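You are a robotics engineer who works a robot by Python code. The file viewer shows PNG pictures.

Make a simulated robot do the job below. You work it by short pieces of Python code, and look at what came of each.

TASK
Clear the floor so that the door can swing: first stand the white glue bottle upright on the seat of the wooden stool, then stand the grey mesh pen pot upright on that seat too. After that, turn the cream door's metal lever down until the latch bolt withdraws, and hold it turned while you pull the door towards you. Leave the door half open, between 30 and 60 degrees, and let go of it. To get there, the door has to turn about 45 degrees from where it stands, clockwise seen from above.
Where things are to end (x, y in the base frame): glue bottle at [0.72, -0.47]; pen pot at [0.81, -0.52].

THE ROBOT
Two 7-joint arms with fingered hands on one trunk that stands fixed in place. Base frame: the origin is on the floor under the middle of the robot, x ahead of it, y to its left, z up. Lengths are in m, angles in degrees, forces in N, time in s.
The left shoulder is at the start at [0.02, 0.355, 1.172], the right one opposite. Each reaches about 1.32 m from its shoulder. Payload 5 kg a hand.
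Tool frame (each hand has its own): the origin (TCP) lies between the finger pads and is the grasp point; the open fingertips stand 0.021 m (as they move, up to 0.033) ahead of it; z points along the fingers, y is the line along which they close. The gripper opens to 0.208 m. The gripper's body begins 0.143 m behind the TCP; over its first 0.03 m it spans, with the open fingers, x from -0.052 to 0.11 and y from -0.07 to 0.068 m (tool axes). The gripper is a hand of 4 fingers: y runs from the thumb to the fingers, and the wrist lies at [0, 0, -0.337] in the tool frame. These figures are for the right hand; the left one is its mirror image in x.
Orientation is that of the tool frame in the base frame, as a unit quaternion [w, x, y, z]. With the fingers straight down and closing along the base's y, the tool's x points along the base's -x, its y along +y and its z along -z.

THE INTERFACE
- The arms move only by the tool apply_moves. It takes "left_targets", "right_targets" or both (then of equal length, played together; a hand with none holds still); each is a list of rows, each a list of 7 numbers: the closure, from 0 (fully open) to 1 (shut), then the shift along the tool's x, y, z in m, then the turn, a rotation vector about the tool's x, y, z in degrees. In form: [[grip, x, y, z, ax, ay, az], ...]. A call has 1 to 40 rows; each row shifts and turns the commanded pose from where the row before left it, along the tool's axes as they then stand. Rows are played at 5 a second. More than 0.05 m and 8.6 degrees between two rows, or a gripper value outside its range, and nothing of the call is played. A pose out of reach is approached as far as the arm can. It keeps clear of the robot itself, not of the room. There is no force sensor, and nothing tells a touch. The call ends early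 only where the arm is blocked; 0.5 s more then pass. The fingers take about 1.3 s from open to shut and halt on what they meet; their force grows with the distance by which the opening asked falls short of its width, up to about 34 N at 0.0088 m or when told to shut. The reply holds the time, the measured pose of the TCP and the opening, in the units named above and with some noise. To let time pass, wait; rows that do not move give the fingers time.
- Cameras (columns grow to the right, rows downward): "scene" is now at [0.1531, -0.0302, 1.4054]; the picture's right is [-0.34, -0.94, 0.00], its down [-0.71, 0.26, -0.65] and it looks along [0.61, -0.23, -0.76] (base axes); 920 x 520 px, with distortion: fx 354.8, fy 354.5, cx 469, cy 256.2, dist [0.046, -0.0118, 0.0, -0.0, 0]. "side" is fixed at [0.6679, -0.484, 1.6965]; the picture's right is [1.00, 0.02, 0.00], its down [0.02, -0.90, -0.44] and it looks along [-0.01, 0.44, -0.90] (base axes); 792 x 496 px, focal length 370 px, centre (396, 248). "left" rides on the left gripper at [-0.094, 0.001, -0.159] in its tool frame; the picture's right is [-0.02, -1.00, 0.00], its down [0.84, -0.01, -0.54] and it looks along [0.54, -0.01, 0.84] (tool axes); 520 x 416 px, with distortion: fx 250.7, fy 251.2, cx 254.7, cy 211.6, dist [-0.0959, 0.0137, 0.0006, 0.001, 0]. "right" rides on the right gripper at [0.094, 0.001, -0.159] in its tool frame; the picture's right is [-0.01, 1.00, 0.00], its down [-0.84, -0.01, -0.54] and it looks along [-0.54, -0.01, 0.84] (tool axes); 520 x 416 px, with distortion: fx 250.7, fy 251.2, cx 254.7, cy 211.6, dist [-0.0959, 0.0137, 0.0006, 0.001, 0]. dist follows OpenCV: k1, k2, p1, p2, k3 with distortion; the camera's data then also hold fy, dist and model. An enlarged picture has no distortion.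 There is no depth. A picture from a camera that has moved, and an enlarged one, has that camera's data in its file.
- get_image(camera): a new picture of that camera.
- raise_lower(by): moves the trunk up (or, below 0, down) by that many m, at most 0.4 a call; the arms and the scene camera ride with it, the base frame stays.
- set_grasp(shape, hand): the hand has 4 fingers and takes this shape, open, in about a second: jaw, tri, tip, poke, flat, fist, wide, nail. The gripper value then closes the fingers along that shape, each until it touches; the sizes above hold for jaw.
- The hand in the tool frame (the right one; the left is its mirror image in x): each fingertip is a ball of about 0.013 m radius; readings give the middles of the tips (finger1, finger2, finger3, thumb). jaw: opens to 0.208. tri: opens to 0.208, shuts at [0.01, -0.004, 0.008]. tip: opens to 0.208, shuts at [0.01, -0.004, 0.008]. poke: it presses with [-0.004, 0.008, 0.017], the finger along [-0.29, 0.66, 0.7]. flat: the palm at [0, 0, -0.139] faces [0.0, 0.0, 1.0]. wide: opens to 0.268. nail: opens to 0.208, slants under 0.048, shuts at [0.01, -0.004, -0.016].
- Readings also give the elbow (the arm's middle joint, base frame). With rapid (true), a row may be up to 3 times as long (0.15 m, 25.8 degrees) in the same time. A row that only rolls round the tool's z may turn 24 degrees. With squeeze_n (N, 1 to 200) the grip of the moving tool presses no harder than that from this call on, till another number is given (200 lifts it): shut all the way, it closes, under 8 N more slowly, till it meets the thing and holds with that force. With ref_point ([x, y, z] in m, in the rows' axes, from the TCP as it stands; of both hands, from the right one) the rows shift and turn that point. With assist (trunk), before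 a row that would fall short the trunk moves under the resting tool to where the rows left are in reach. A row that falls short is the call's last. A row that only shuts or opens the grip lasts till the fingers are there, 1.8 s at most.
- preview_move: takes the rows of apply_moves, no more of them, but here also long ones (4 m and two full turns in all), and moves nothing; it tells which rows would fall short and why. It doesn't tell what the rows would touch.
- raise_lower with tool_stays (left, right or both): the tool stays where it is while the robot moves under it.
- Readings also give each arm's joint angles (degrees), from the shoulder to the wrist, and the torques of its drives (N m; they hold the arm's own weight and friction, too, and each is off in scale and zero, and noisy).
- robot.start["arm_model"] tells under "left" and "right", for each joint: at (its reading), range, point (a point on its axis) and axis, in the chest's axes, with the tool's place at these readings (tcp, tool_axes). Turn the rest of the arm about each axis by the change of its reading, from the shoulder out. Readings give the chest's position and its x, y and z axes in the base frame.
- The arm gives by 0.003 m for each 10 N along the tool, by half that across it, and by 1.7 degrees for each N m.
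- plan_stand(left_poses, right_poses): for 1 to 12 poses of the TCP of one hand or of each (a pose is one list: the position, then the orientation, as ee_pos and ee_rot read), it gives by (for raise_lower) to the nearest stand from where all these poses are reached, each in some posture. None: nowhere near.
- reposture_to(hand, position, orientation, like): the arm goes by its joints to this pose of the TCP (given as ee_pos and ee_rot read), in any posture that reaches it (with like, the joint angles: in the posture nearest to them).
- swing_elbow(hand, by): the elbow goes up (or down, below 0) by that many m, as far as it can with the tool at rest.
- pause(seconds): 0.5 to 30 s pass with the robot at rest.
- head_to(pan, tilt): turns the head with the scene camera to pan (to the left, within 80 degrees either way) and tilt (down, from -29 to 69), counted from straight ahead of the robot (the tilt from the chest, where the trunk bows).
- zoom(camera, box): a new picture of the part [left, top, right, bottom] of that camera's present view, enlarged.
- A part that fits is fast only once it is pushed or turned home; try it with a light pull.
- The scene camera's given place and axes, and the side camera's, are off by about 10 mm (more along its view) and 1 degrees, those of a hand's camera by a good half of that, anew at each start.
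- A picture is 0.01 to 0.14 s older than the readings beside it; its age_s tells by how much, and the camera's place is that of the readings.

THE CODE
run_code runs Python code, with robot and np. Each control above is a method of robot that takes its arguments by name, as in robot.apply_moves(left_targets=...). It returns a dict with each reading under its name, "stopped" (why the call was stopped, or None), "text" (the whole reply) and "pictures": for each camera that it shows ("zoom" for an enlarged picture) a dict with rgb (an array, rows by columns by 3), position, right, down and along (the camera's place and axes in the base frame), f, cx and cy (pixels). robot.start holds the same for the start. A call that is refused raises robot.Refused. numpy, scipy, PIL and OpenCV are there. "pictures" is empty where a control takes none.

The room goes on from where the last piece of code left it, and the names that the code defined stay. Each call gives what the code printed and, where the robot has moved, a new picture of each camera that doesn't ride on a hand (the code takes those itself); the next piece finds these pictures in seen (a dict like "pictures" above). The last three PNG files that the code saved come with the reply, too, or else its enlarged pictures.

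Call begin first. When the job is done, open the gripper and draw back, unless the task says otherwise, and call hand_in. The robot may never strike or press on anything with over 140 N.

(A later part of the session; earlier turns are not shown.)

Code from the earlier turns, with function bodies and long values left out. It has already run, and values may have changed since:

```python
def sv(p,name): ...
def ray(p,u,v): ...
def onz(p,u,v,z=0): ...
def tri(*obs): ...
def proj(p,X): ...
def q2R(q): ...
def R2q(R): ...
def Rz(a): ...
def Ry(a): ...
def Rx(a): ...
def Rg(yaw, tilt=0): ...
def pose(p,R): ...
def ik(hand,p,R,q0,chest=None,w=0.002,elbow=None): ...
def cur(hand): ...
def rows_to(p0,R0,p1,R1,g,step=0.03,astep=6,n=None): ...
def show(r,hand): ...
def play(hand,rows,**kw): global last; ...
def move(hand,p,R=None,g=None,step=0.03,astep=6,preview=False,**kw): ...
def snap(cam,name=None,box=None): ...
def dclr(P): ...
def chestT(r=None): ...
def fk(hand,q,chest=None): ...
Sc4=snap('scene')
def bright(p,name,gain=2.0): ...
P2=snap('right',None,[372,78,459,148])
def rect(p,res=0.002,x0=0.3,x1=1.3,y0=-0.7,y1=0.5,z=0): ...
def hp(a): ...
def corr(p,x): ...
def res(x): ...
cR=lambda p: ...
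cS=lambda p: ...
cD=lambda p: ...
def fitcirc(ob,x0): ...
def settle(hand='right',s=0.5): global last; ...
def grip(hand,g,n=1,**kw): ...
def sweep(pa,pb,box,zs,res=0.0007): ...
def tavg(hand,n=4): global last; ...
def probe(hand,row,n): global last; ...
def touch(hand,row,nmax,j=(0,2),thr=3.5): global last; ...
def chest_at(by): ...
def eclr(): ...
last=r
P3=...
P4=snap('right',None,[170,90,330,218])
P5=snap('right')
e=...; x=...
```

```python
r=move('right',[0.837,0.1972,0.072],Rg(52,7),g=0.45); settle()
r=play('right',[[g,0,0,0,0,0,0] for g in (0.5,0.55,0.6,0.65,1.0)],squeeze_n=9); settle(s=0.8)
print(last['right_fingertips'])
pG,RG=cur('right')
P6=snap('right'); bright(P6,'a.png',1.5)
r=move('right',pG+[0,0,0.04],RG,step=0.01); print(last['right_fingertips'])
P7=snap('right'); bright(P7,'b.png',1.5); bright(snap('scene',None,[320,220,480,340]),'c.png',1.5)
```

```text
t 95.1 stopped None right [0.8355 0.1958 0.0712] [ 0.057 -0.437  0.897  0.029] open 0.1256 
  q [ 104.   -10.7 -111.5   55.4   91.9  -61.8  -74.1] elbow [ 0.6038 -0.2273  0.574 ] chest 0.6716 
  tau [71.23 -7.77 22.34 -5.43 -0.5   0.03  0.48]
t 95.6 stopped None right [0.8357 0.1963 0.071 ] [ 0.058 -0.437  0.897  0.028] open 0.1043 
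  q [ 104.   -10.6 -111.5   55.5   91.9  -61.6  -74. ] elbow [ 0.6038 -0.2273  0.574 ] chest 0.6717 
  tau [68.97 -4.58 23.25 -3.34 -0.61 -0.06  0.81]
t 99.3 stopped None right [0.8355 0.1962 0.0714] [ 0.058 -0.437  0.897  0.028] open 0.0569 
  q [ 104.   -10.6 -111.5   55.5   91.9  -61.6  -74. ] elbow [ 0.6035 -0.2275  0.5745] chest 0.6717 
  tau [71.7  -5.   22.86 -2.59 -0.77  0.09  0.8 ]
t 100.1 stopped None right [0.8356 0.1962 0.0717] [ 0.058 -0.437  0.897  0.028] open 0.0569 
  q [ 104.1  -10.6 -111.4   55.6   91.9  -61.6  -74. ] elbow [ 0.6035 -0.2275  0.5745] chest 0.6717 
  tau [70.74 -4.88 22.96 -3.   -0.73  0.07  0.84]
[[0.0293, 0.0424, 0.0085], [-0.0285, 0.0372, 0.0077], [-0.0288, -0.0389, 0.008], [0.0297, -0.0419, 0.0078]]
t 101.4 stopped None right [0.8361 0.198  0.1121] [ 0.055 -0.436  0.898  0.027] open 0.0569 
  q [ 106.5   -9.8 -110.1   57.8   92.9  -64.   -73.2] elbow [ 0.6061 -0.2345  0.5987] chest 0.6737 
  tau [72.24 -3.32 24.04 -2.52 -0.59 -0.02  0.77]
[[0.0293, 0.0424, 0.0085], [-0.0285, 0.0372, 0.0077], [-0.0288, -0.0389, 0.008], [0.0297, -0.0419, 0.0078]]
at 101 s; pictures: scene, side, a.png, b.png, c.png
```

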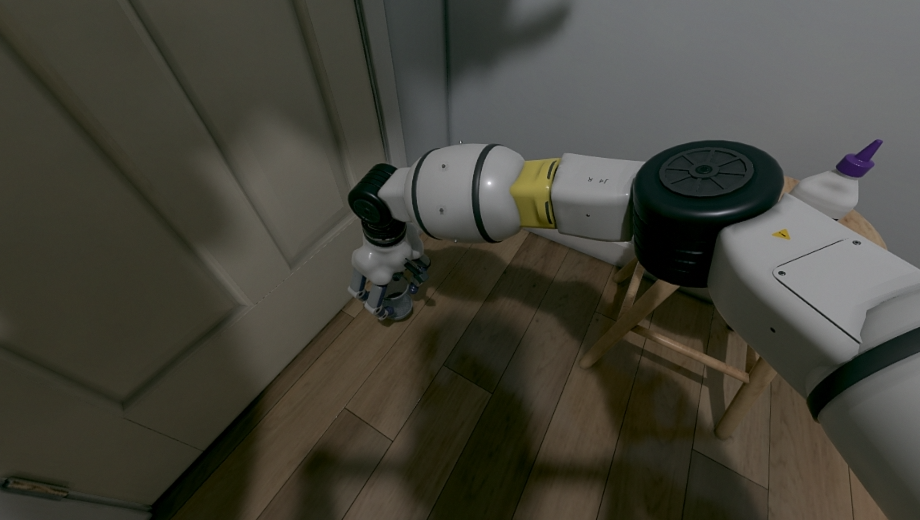

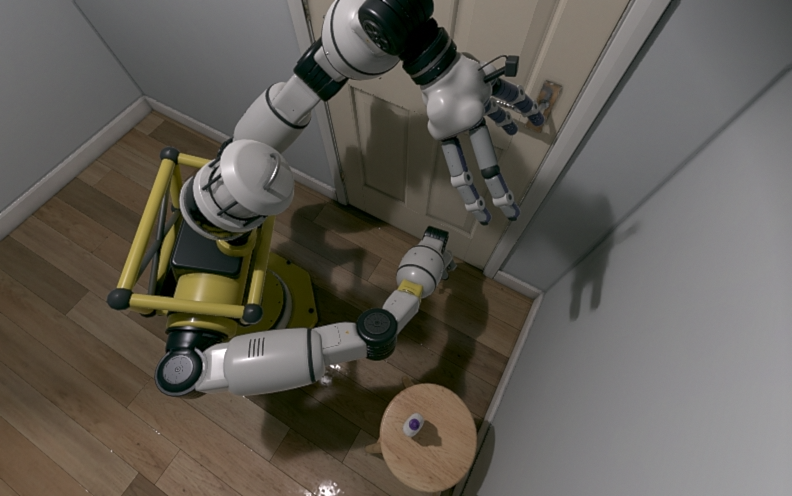

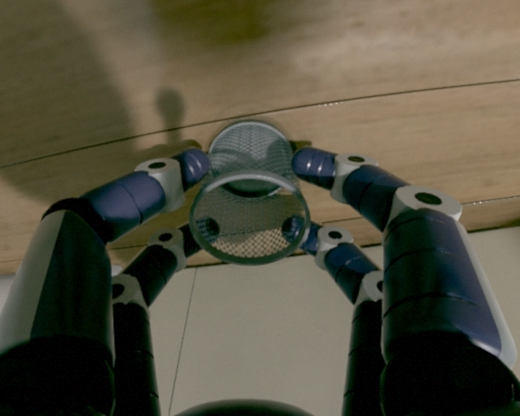

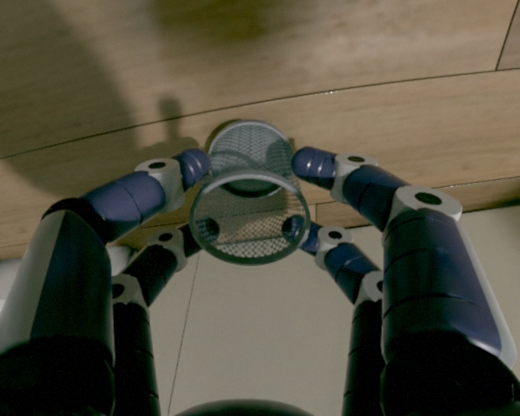

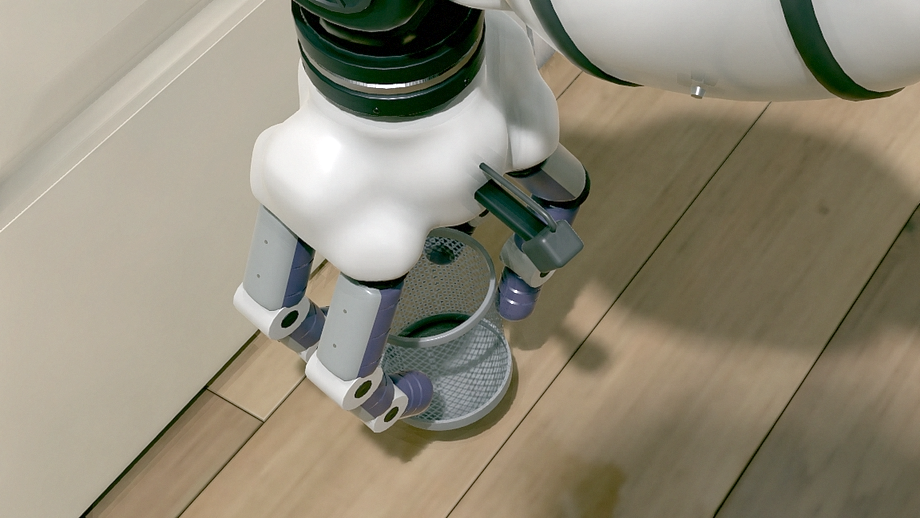

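```python
RP=Rg(52,7).T@RG
r=move('right',[0.83,0.18,0.30],RG); eclr()
r=move('right',[0.82,0.15,0.50],RG); eclr()
r=robot.raise_lower(by=0.2); last=r; show(r,'left');show(r,'right'); eclr(); print(dclr(r['left_elbow']))
bright(snap('right'),'a.png',1.5)
```

```text
t 103.3 stopped None right [0.8287 0.1785 0.3002] [ 0.058 -0.436  0.898  0.026] open 0.057 
  q [ 119.6   -4.2 -103.4   69.1   98.6  -72.7  -69.8] elbow [ 0.6197 -0.2859  0.7107] chest 0.6702 
  tau [71.05  4.12 26.01 -5.53 -0.79  0.09  0.77]
   elbow to bottle 0.226, to seat 0.286
t 105.8 stopped None right [0.8196 0.1478 0.5039] [ 0.06  -0.439  0.896  0.029] open 0.0569 
  q [131.2   0.  -96.2  71.1 107.2 -82.9 -72. ] elbow [ 0.5986 -0.3209  0.8219] chest 0.6728 
  tau [67.57  8.86 24.76 -9.45 -0.87  0.12  0.82]
   elbow to bottle 0.274, to seat 0.386
t 108.9 stopped None left [ 0.8861 -0.0185  1.3143] [ 0.374  0.162  0.911 -0.067] open 0.2077 
  q [141.8  -3.1 -76.7  31.2 -88.7  90.4 -70. ] elbow [0.4068 0.2912 1.231 ] chest 0.8717 
  tau [58.77  8.8   9.26 -2.02 -0.57 -2.27  0.19]
t 108.9 stopped None right [0.8215 0.1477 0.7002] [ 0.056 -0.437  0.897  0.032] open 0.0569 
  q [  96.5   -6.9  -65.1   57.4   74.6 -103.1  -80.7] elbow [ 0.5537 -0.2589  0.8795] chest 0.8717 
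  tau [75.18 -2.34 23.75  8.42 -0.26  0.    0.83]
   elbow to bottle 0.369, to seat 0.465
[0.2639]
at 109 s; pictures: scene, side, a.png
```

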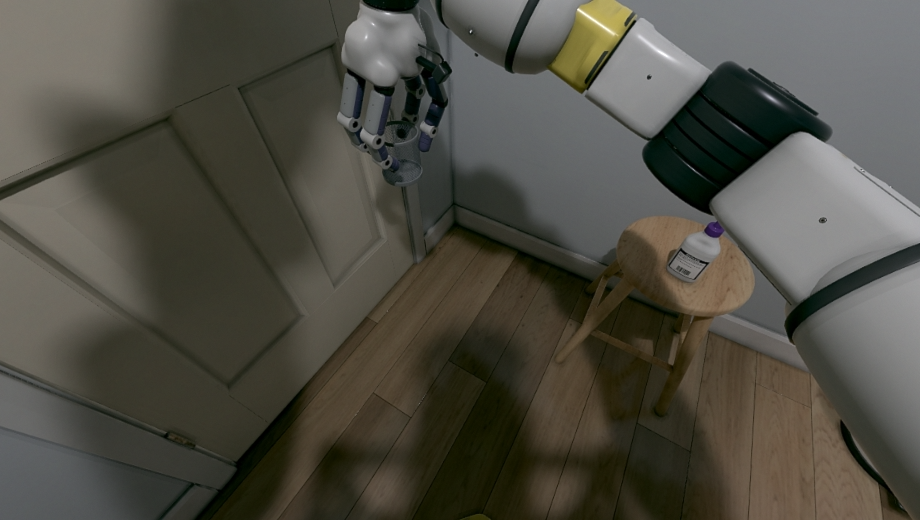

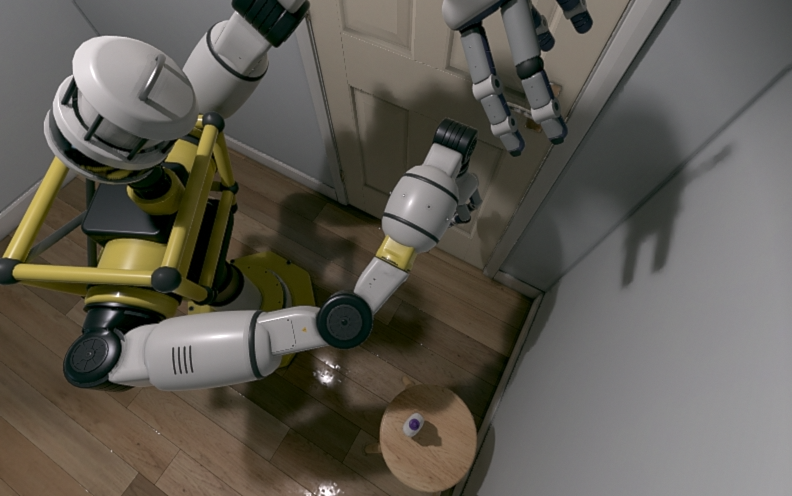

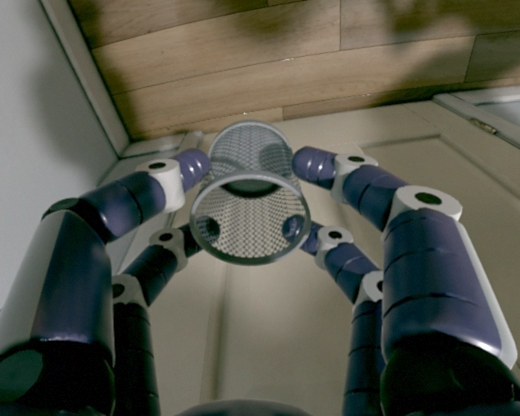

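```python
W=[onz(cS(Sc4),*uv) for uv in [(455,213),(590,270),(880,380)]];print(W)
wd=(W[2]-W[0])[:2];wd/=np.linalg.norm(wd);wn=np.array([wd[1],-wd[0]]);print(wn,(np.array([0.81,-0.52])-W[1][:2])@wn)
def wclr(P): return (np.atleast_2d(P)[:,:2]-W[1][:2])@wn
r=move('right',[0.81,-0.2,0.75],Rz(-60)@RG); eclr()
r=move('right',[0.81,-0.52,0.74],Rz(-81)@RG); eclr(); settle(); print(wclr(fk('right',last['right_joint angles'])[2]))
bright(snap('right'),'a.png',1.4); bright(snap('scene',None,[580,80,880,330]),'b.png',1.4)
```

```text
[array([1.3227, 0.0633, 0.    ]), array([ 1.0419, -0.4209,  0.    ]), array([ 0.677 , -1.1274,  0.    ])]
[-0.8791  0.4767] 0.15660905444869677
t 112.5 stopped None right [ 0.8088 -0.1982  0.7513] [ 0.067  0.068  0.995 -0.008] open 0.0565 
  q [ 106.7   28.3  -79.5   86.6   90.6 -102.7  -23.8] elbow [ 0.5103 -0.5633  0.9531] chest 0.8716 
  tau [70.07 -0.19 28.13 -2.54 -1.35 -0.21  0.8 ]
   elbow to bottle 0.398, to seat 0.517
t 115.2 stopped None right [ 0.8104 -0.5191  0.7413] [ 0.063  0.25   0.966 -0.011] open 0.0567 
  q [ 105.7   52.   -79.7   86.6   88.1 -103.7  -26.9] elbow [ 0.3874 -0.7345  0.9267] chest 0.8743 
  tau [61.6  -4.2  23.61 -1.66 -0.97  0.13  0.93]
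   elbow to bottle 0.518, to seat 0.563
t 115.7 stopped None right [ 0.8111 -0.5186  0.7389] [ 0.064  0.251  0.966 -0.013] open 0.0567 
  q [ 105.6   52.   -79.7   87.    87.7 -103.8  -26.5] elbow [ 0.3874 -0.7345  0.9267] chest 0.8744 
  tau [60.11 -3.37 27.3  -2.02 -1.32 -0.17  0.86]
[0.9455 0.9042 0.765  0.4267 0.3322 0.2015 0.1942]
at 116 s; pictures: scene, side, a.png, b.png
```

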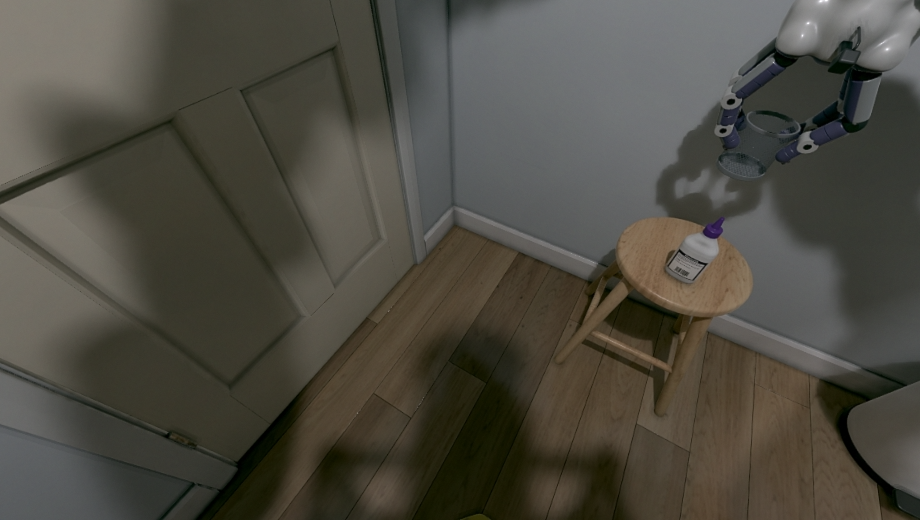

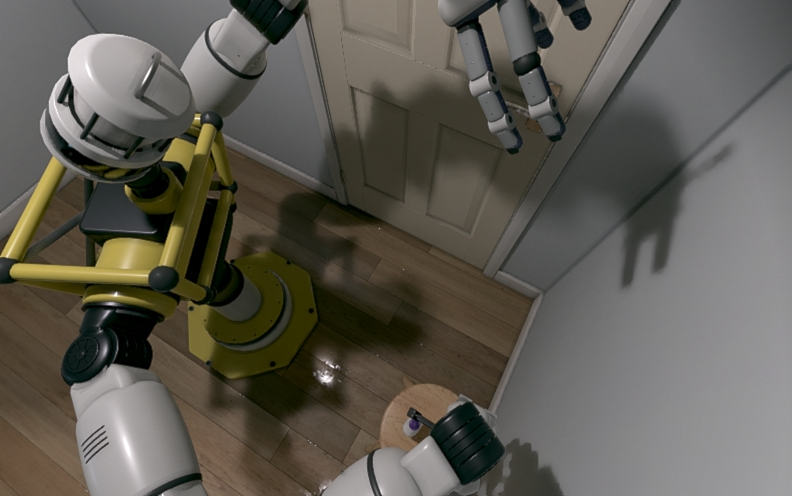

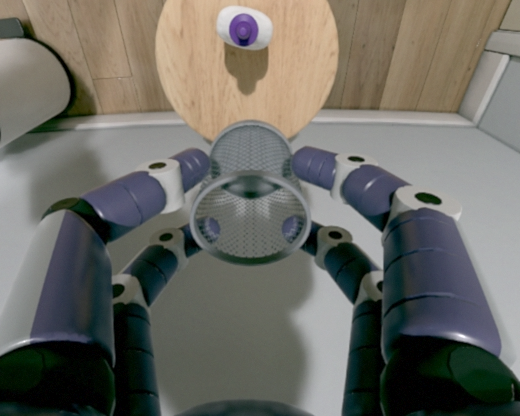

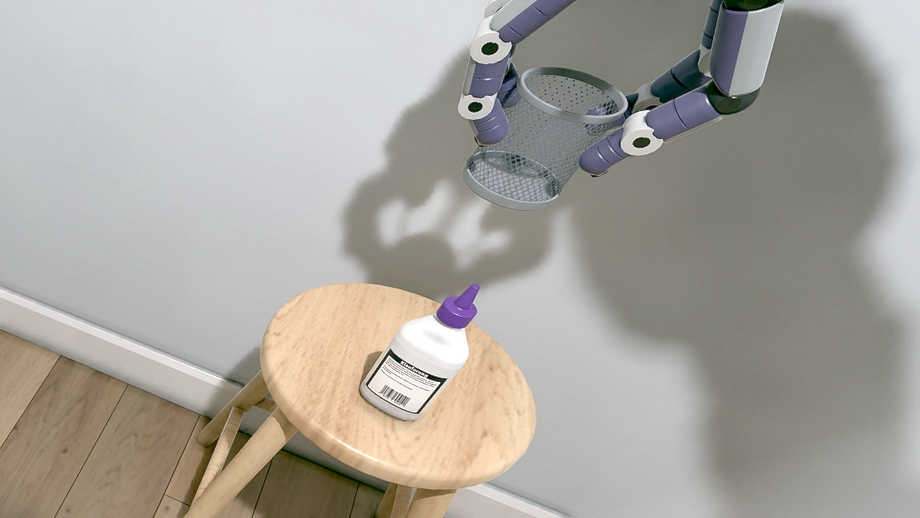

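```python
RPl=Rz(-67)@RG
r=move('right',[0.81,-0.52,0.60],RPl,step=0.02); eclr()
r=move('right',[0.81,-0.52,0.535],RPl,step=0.012); eclr(); settle()
bright(snap('right'),'a.png',1.4); bright(snap('scene',None,[620,130,820,310]),'b.png',1.4)
```

```text
t 117.6 stopped None right [ 0.8086 -0.5209  0.5973] [ 0.064  0.13   0.989 -0.008] open 0.0567 
  q [ 97.   55.7 -82.9  91.9  84.5 -92.5 -39.2] elbow [ 0.367  -0.7572  0.8737] chest 0.8716 
  tau [61.71  0.46 29.06  0.35 -1.09 -0.19  0.92]
   elbow to bottle 0.515, to seat 0.536
t 119.3 stopped None right [ 0.8093 -0.5184  0.5361] [ 0.063  0.131  0.989 -0.008] open 0.0581 
  q [ 92.5  55.9 -83.5  92.4  81.9 -88.3 -38.7] elbow [ 0.3674 -0.7555  0.8476] chest 0.8715 
  tau [60.49  2.85 29.07  0.68 -1.16 -0.15  0.85]
   elbow to bottle 0.502, to seat 0.515
t 119.8 stopped None right [ 0.8094 -0.5185  0.5359] [ 0.063  0.131  0.989 -0.008] open 0.0581 
  q [ 92.5  55.9 -83.5  92.4  81.9 -88.3 -38.7] elbow [ 0.3674 -0.7555  0.8476] chest 0.8715 
  tau [61.41  2.57 28.97  0.57 -1.03 -0.19  0.63]
at 120 s; pictures: scene, side, a.png, b.png
```

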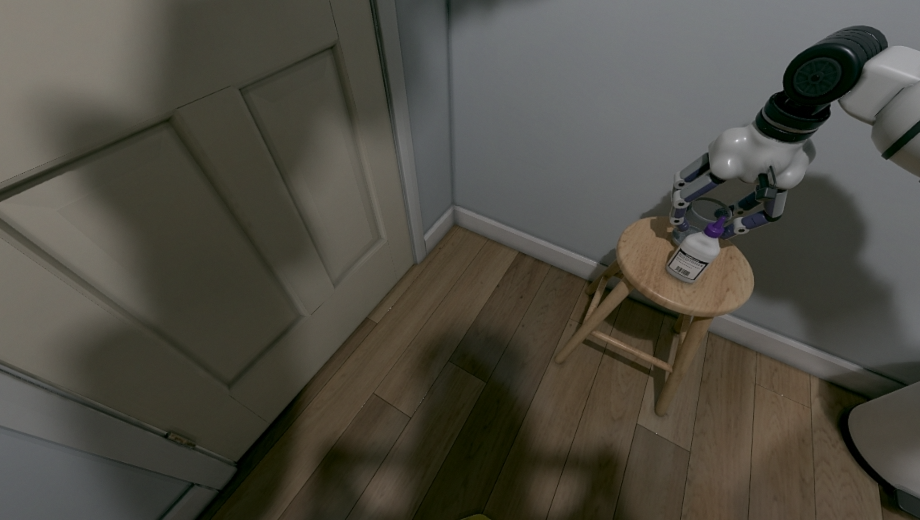

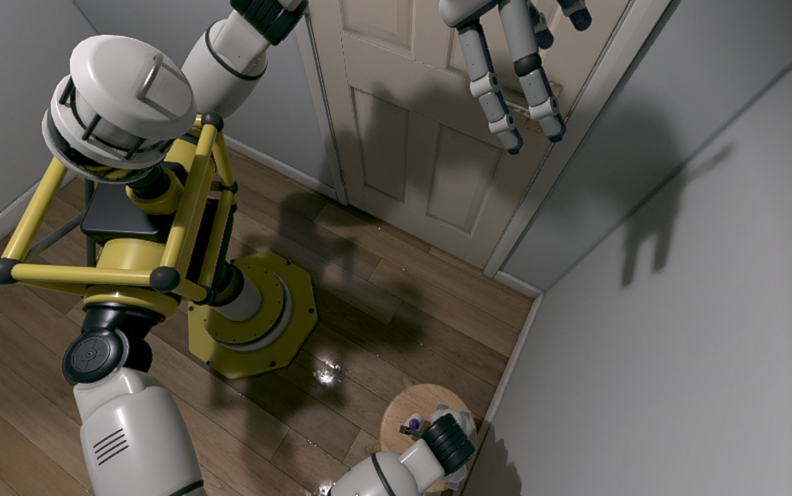

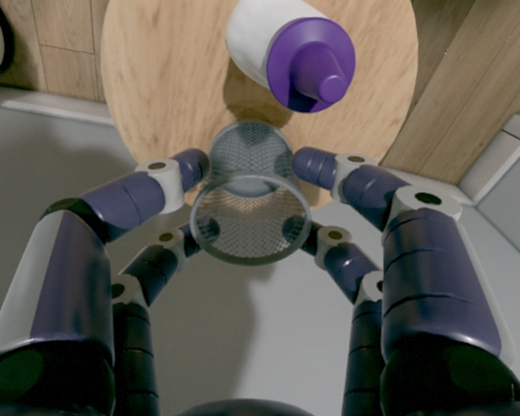

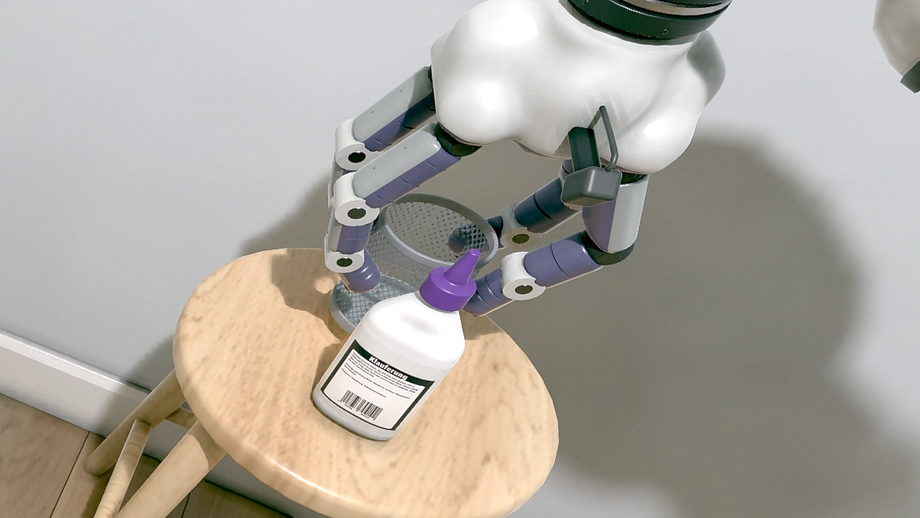

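```python
dn_=RPl.T@np.array([0,0,-1.])
play('right',[[1]+list(dn_*0.004)+[0,0,0]]*2)
touch('right',[1]+list(dn_*0.0018)+[0,0,0],6,thr=2.5)
bright(snap('right'),'a.png',1.4); bright(snap('scene',None,[650,180,770,270]),'b.png',1.4)
```

```text
t 120.5 stopped None right [ 0.8101 -0.5206  0.5274] [ 0.063  0.132  0.989 -0.008] open 0.0581 
  q [ 91.9  55.8 -83.5  92.1  81.6 -87.7 -38.8] elbow [ 0.3676 -0.7566  0.8437] chest 0.8715 
  tau [62.59  2.23 29.4   1.47 -0.98 -0.33  0.88]
[ 0.8096 -0.5194  0.5235] [ 0.063  0.131  0.989 -0.008] [61.56  2.1  29.4   0.84 -1.08 -0.15  0.8 ] 0.0578 -0.25
[ 0.8097 -0.5201  0.5229] [ 0.063  0.131  0.989 -0.008] [62.2   2.44 29.68  0.57 -1.1  -0.08  0.7 ] 0.0578 0.67
[ 0.8093 -0.5221  0.521 ] [ 0.063  0.131  0.989 -0.008] [61.94  2.81 29.7   1.37 -1.   -0.22  0.7 ] 0.0578 0.43
[ 0.8095 -0.5214  0.5209] [ 0.063  0.132  0.989 -0.007] [59.19  2.06 27.8   1.36 -0.86 -0.38  0.81] 0.0578 -4.21
at 129 s; pictures: scene, side, a.png, b.png
```

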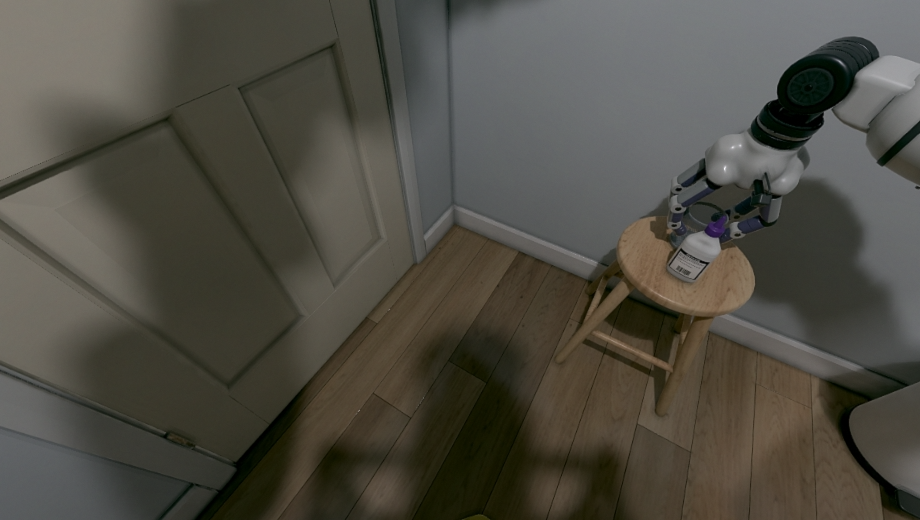

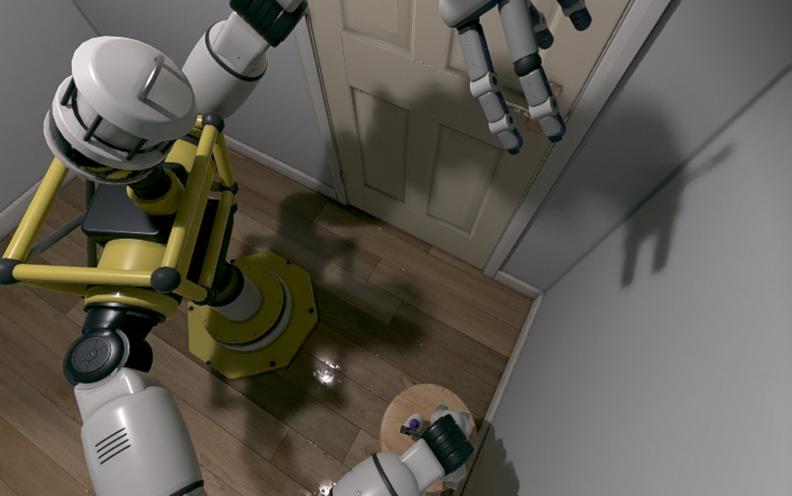

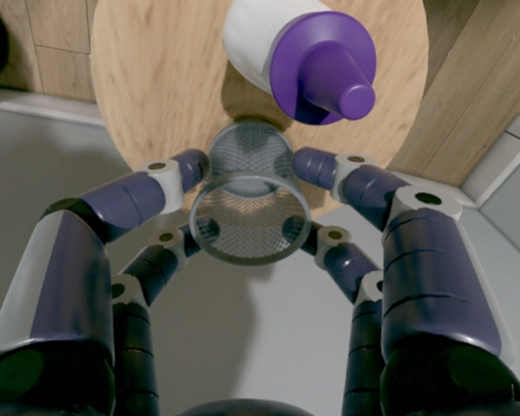

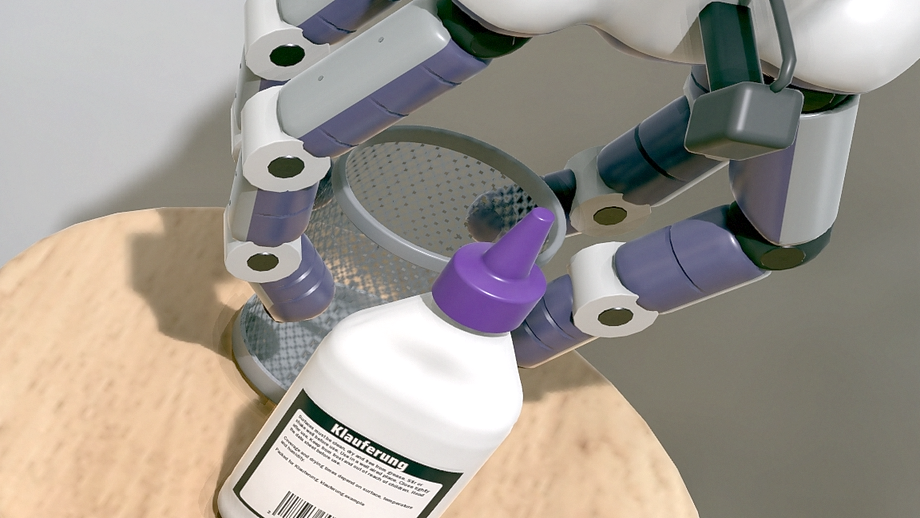

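```python
r=play('right',[[g,0,0,0,0,0,0] for g in (0.76,0.72,0.68,0.62,0.55,0.48,0.42)]); settle(s=0.8)
print(last['right_fingertips'])
bright(snap('right'),'a.png',1.4)
p,R=cur('right')
r=move('right',p+[0,0,0.06],R,step=0.012)
r=move('right',p+[0,0,0.24],R,step=0.03); settle()
W1=snap('right');bright(W1,'b.png',1.4); W2=snap('scene',None,[600,180,790,330]); bright(W2,'c.png',1.4)
```

```text
t 132.0 stopped None right [ 0.8099 -0.5199  0.5192] [ 0.063  0.131  0.989 -0.008] open 0.1187 
  q [ 92.7  55.9 -85.3  92.2  81.9 -86.6 -38.7] elbow [ 0.3668 -0.7576  0.8454] chest 0.8697 
  tau [61.13  2.24 29.04  1.17 -0.97 -0.16  0.84]
t 132.8 stopped None right [ 0.8099 -0.5199  0.5192] [ 0.063  0.131  0.989 -0.008] open 0.1189 
  q [ 92.7  55.9 -85.3  92.2  81.9 -86.6 -38.7] elbow [ 0.3668 -0.7576  0.8454] chest 0.8697 
  tau [60.6   2.17 28.78  0.88 -1.16 -0.19  0.78]
[[0.0293, 0.0717, 0.0083], [-0.0296, 0.073, 0.0082], [-0.029, -0.0728, 0.0079], [0.0304, -0.073, 0.0076]]
t 134.3 stopped None right [ 0.8099 -0.5205  0.5795] [ 0.063  0.132  0.989 -0.007] open 0.1189 
  q [ 95.7  55.8 -82.8  92.1  83.8 -91.4 -39.1] elbow [ 0.3685 -0.7556  0.8628] chest 0.8697 
  tau [59.76  0.91 27.85 -0.3  -0.98 -0.28  0.75]
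t 135.9 stopped None right [ 0.8098 -0.5186  0.7596] [ 0.062  0.131  0.989 -0.009] open 0.1192 
  q [ 107.7   52.1  -80.2   86.2   89.8 -104.1  -41.1] elbow [ 0.3851 -0.7358  0.9405] chest 0.872 
  tau [63.6  -4.73 28.07 -1.03 -1.19 -0.34  0.73]
t 136.4 stopped None right [ 0.8092 -0.5189  0.7587] [ 0.061  0.131  0.989 -0.011] open 0.1192 
  q [ 107.7   52.1  -80.2   86.2   89.8 -104.2  -41.1] elbow [ 0.3851 -0.7358  0.9405] chest 0.8716 
  tau [64.5  -6.23 28.29 -2.01 -0.76 -0.48  0.76]
at 136 s; pictures: scene, side, a.png, b.png, c.png
```

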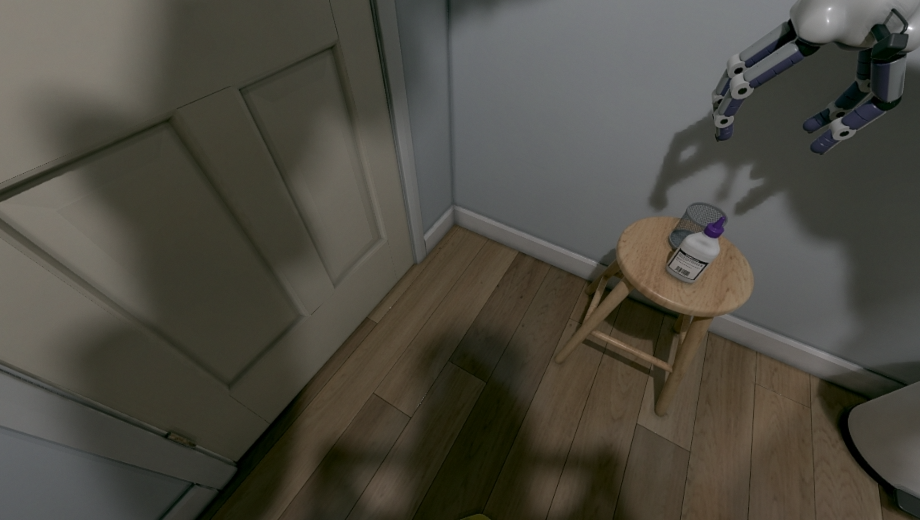

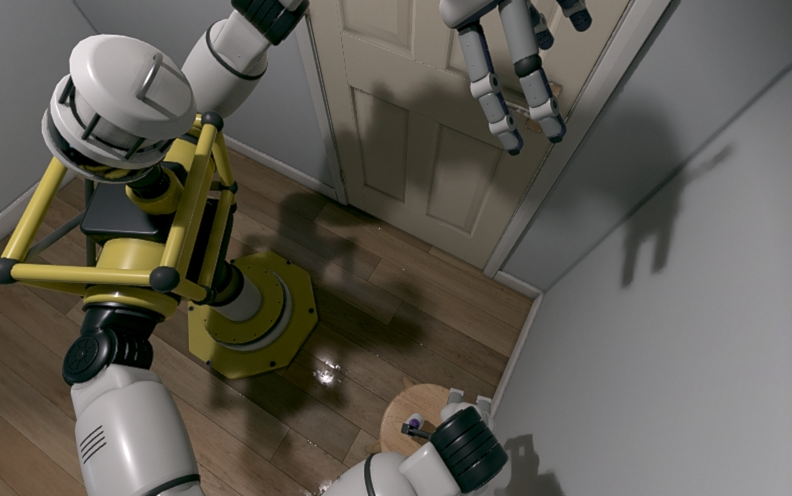

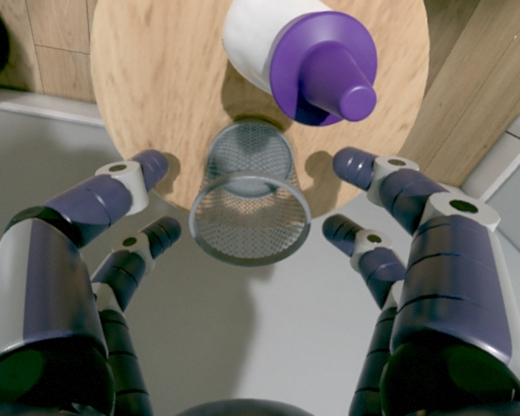

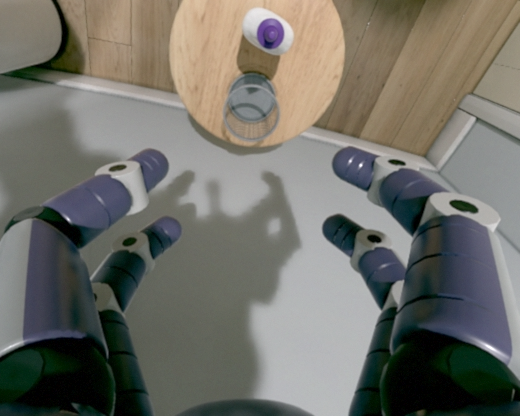

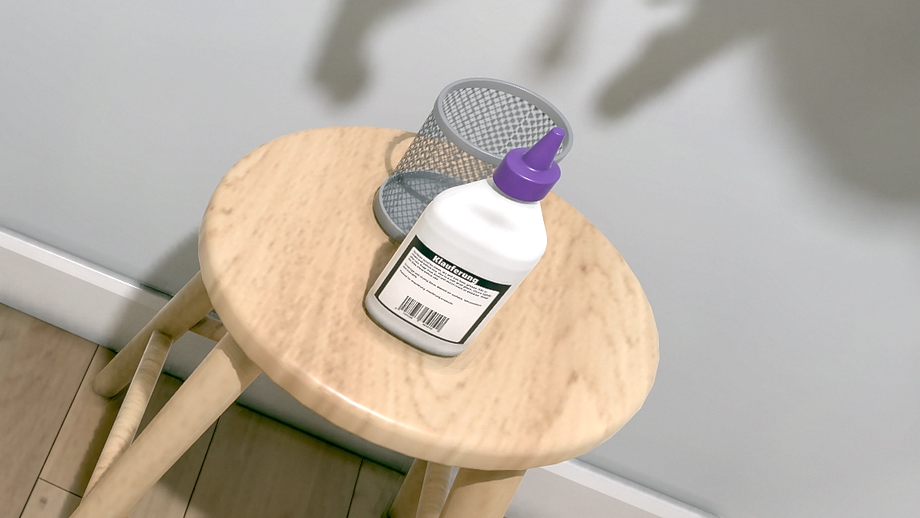

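```python
print('pot',onz(cR(W1),251.5,111.5,0.547),'bottle',tri((cR(W1),271,37),(cS(W2),558,131)))
Sd3=snap('side')
for z in (0.95,1.0,1.05): print(z,onz(cD(Sd3),212,122,z),onz(cD(Sd3),164,278,z),onz(cD(Sd3),2,270,z))
for z in (0.55,0.6,0.65,0.7): print(z,onz(cD(Sd3),234,187,z),onz(cD(Sd3),208,297,z))
r=move('right',[0.72,-0.48,0.80])
H1=snap('scene',None,[130,400,270,480]); bright(H1,'a.png',2.0)
r=robot.raise_lower(by=0.3); last=r; show(r,'left');show(r,'right')
r=robot.head_to(pan=45,tilt=25); last=r
H2=snap('scene'); bright(H2,'b.png',1.3)
H3=snap('side',None,[270,0,400,220]); bright(H3,'c.png',1.6)
```

```text
pot [ 0.8045 -0.517   0.547 ] bottle (array([ 0.7163, -0.4726,  0.6245]), [0.0009, 0.0009])
0.95 [0.1736 0.2478 0.95  ] [ 0.171  -0.1973  0.95  ] [-0.1836 -0.1818  0.95  ]
1.0 [0.207  0.1985 1.    ] [ 0.2046 -0.2165  1.    ] [-0.1261 -0.2021  1.    ]
1.05 [0.2403 0.1493 1.05  ] [ 0.2381 -0.2357  1.05  ] [-0.0687 -0.2223  1.05  ]
0.55 [0.0612 0.3204 0.55  ] [ 0.0627 -0.1076  0.55  ]
0.6 [0.0878 0.2853 0.6   ] [ 0.0892 -0.124   0.6   ]
0.65 [0.1143 0.2501 0.65  ] [ 0.1157 -0.1404  0.65  ]
0.7 [0.1409 0.2149 0.7   ] [ 0.1423 -0.1569  0.7   ]
t 137.6 stopped None right [ 0.722  -0.4799  0.8015] [ 0.067  0.131  0.989 -0.012] open 0.1192 
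  q [ 113.1   56.1  -80.7   99.3   96.  -107.   -31. ] elbow [ 0.3521 -0.7569  0.9621] chest 0.8717 
  tau [54.61 -7.88 25.76 -4.22 -1.3  -0.39  0.91]
t 140.9 stopped the arm was blocked; the commanded pose is now the measured one left [ 0.8813 -0.0138  1.5427] [ 0.378  0.161  0.909 -0.067] open 0.2077 
  q [136.9 -12.6 -77.6   9.4 -87.9  89.5 -82.1] elbow [0.354  0.2103 1.4443] chest 1.0891 
  tau [53.05 14.44  0.69  0.78 -0.47 -2.57 -0.05]
t 140.9 stopped the arm was blocked; the commanded pose is now the measured one right [ 0.7205 -0.4784  1.0274] [ 0.062  0.13   0.99  -0.009] open 0.1192 
  q [  94.    51.   -62.9   94.2   87.9 -115.9  -33.3] elbow [ 0.3676 -0.7305  1.126 ] chest 1.0891 
  tau [58.45 -1.21 24.32 -1.42 -1.3  -0.36  0.85]
at 142 s; pictures: scene, side, a.png, b.png, c.png
```

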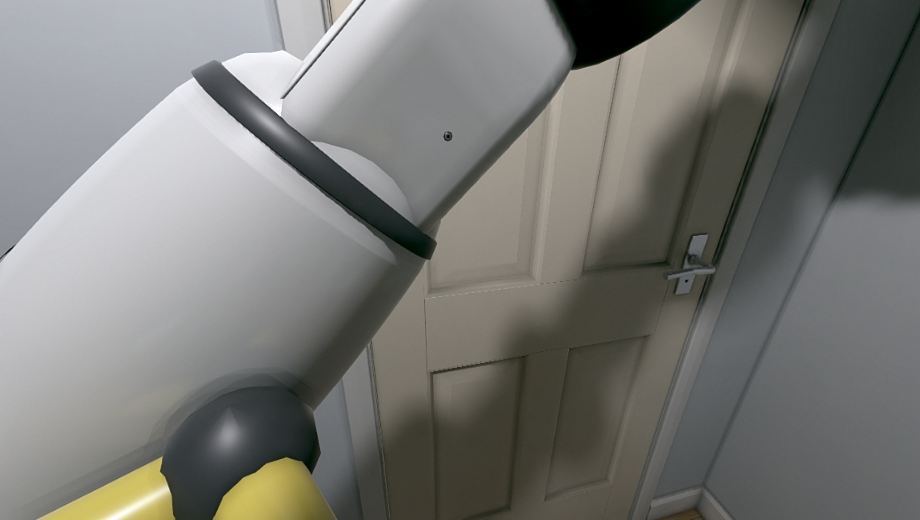

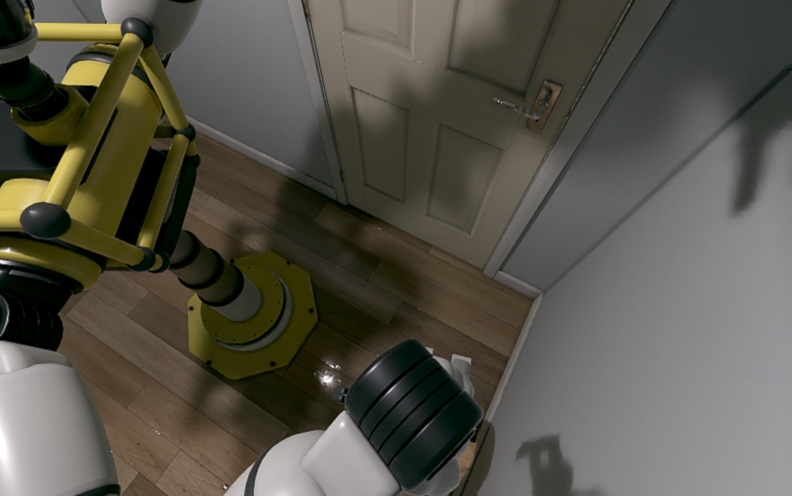

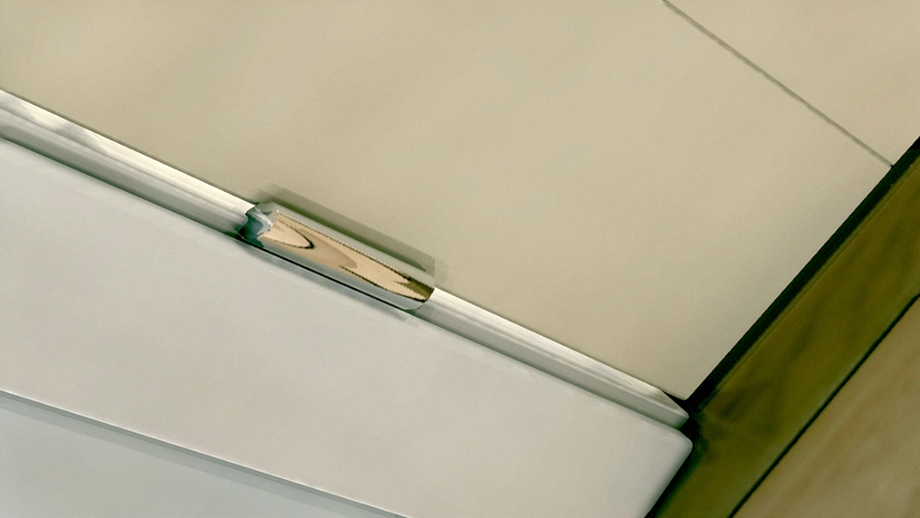

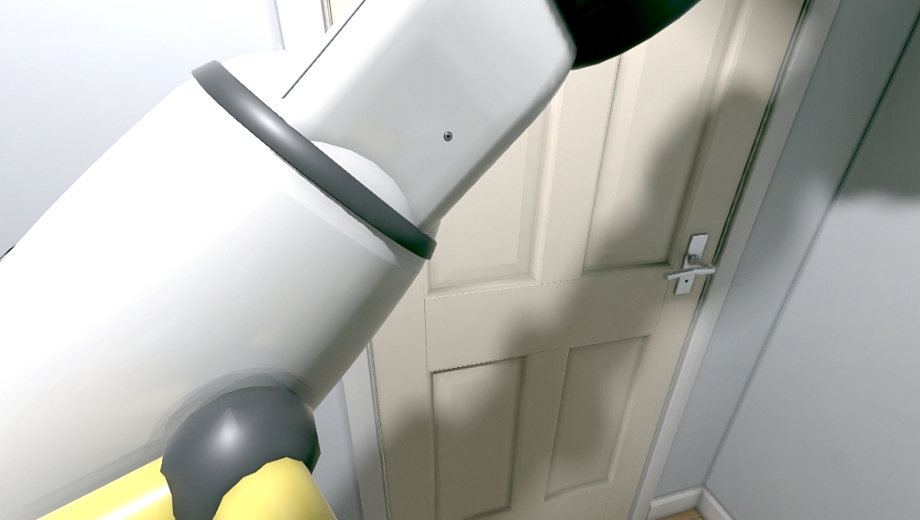

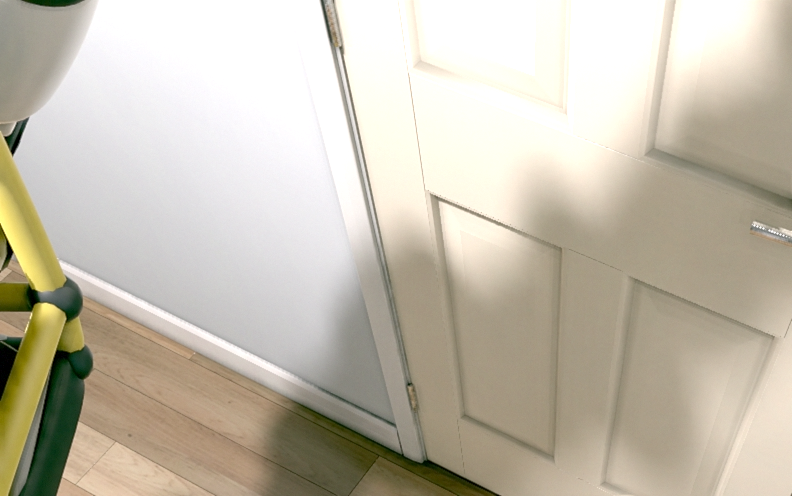

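```python
print(tavg('left'),tavg('right'))
bright(snap('side',None,[60,0,240,112]),'a.png',1.2)
r=move('left',[0.83,0.03,1.49],Rg(-20,45),step=0.015); print(dclr(r['left_elbow']))
r=move('right',[0.72,-0.46,1.0],Rg(-14,20))
print(tavg('left'),tavg('right'))
bright(snap('side',None,[60,0,240,112]),'b.png',1.2)
```

```text
[56.035   8.115   3.2525  0.47   -0.46   -2.8875 -0.115 ] [59.1175 -1.8175 25.7375 -0.57   -1.     -0.315   0.76  ]
t 149.0 stopped None left [0.8288 0.028  1.4899] [ 0.378  0.16   0.909 -0.065] open 0.2077 
  q [132.5  10.6 -78.   56.4 -87.9  89.1 -58.7] elbow [0.395  0.4146 1.4337] chest 1.0902 
  tau [54.7   6.14 16.09 -6.66 -1.88 -2.29  0.03]
[0.1609]
t 150.1 stopped None right [ 0.7196 -0.4589  1.0014] [ 0.173  0.117  0.978 -0.025] open 0.1192 
  q [  96.6   56.8  -70.6  108.7   82.2 -103.8  -27.6] elbow [ 0.3287 -0.7626  1.1343] chest 1.0894 
  tau [53.11 -2.54 26.96 -3.46 -2.31  0.18  0.78]
[54.9775  5.0325 15.8625 -6.725  -1.8075 -2.3625  0.04  ] [53.925  -2.6775 26.6375 -3.475  -2.285   0.1175  0.795 ]
at 154 s; pictures: scene, side, a.png, b.png
```

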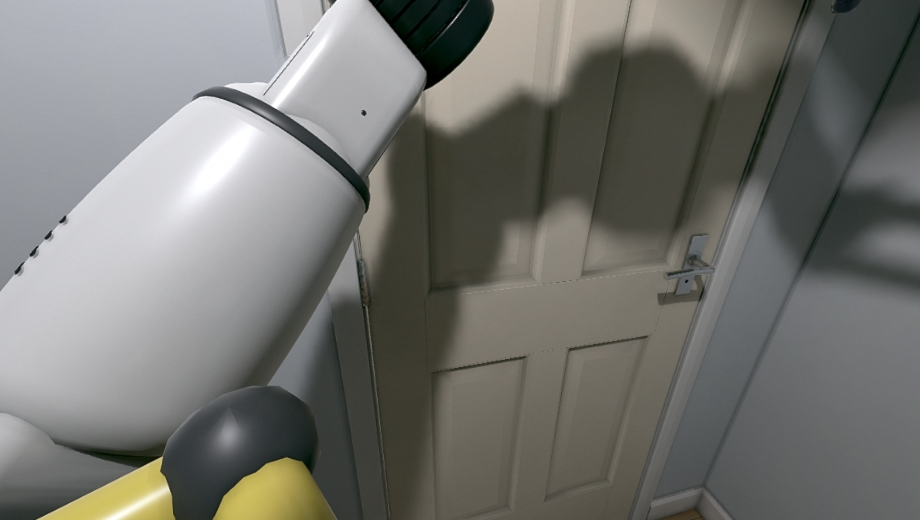

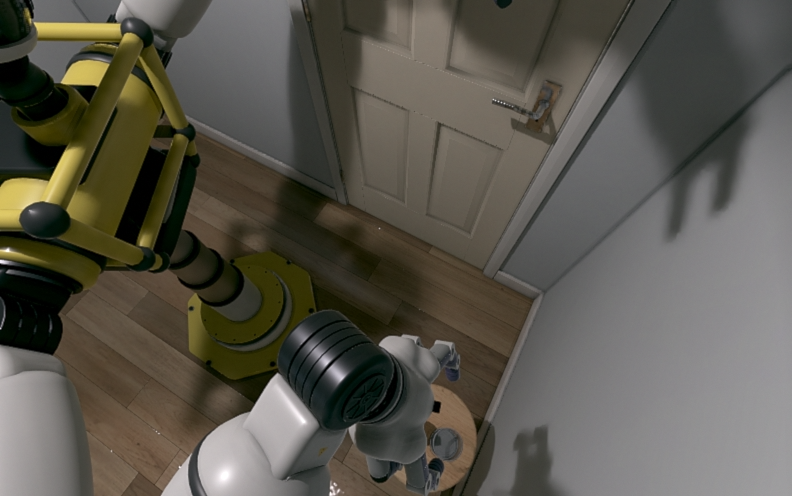

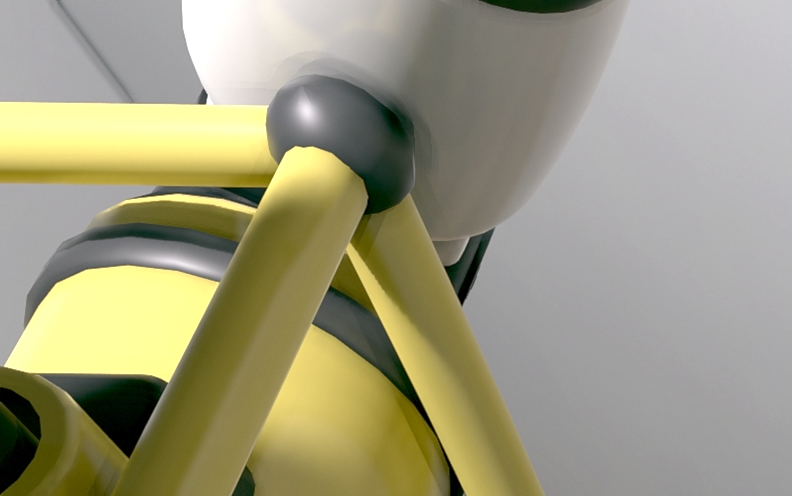

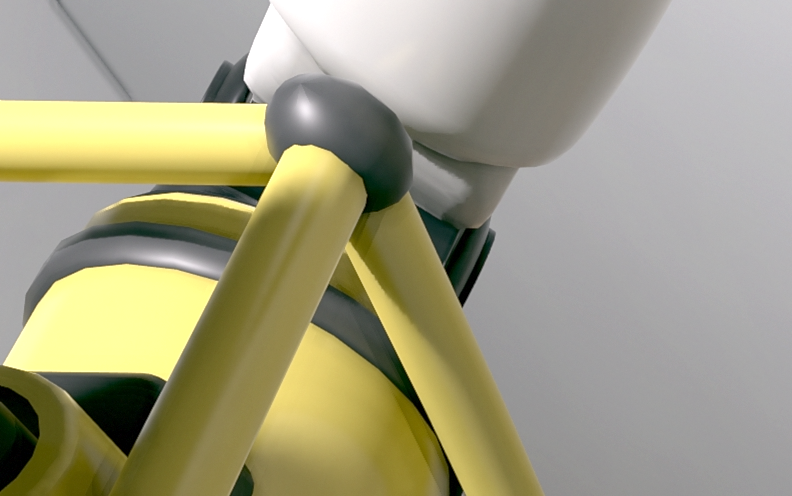

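```python
H4=snap('scene',None,[290,240,440,325]); bright(H4,'a.png',1.6)
H5=snap('side',None,[250,0,382,83]); bright(H5,'b.png',1.6)
H6=snap('side',None,[280,140,412,223]); bright(H6,'c.png',1.6)
Sd5=snap('side')
for z in (1.2,1.22,1.24): print(z,onz(cD(Sd5),135,32,z),onz(cD(Sd5),45,220,z))
for z in (0.9,0.93,0.96): print(z,onz(cD(Sd5),186,134,z),onz(cD(Sd5),146,260,z))
for z in (0.75,0.8,0.85): print(z,onz(cD(Sd5),192,160,z),onz(cD(Sd5),162,263,z))
```

```text
1.2 [0.1267 0.2463 1.2   ] [ 0.1302 -0.2002  1.2   ]
1.22 [0.1488 0.2167 1.22  ] [ 0.1521 -0.2117  1.22  ]
1.24 [0.1708 0.187  1.24  ] [ 0.174  -0.2232  1.24  ]
0.9 [0.0778 0.2517 0.9   ] [ 0.0828 -0.1335  0.9   ]
0.93 [0.1002 0.2239 0.93  ] [ 0.105  -0.1467  0.93  ]
0.96 [0.1226 0.1961 0.96  ] [ 0.1272 -0.1599  0.96  ]
0.75 [0.0128 0.2826 0.75  ] [ 0.0189 -0.0761  0.75  ]
0.8 [0.0476 0.242  0.8   ] [ 0.0534 -0.0977  0.8   ]
0.85 [0.0824 0.2014 0.85  ] [ 0.0879 -0.1193  0.85  ]
at 154 s; pictures: a.png, b.png, c.png
```

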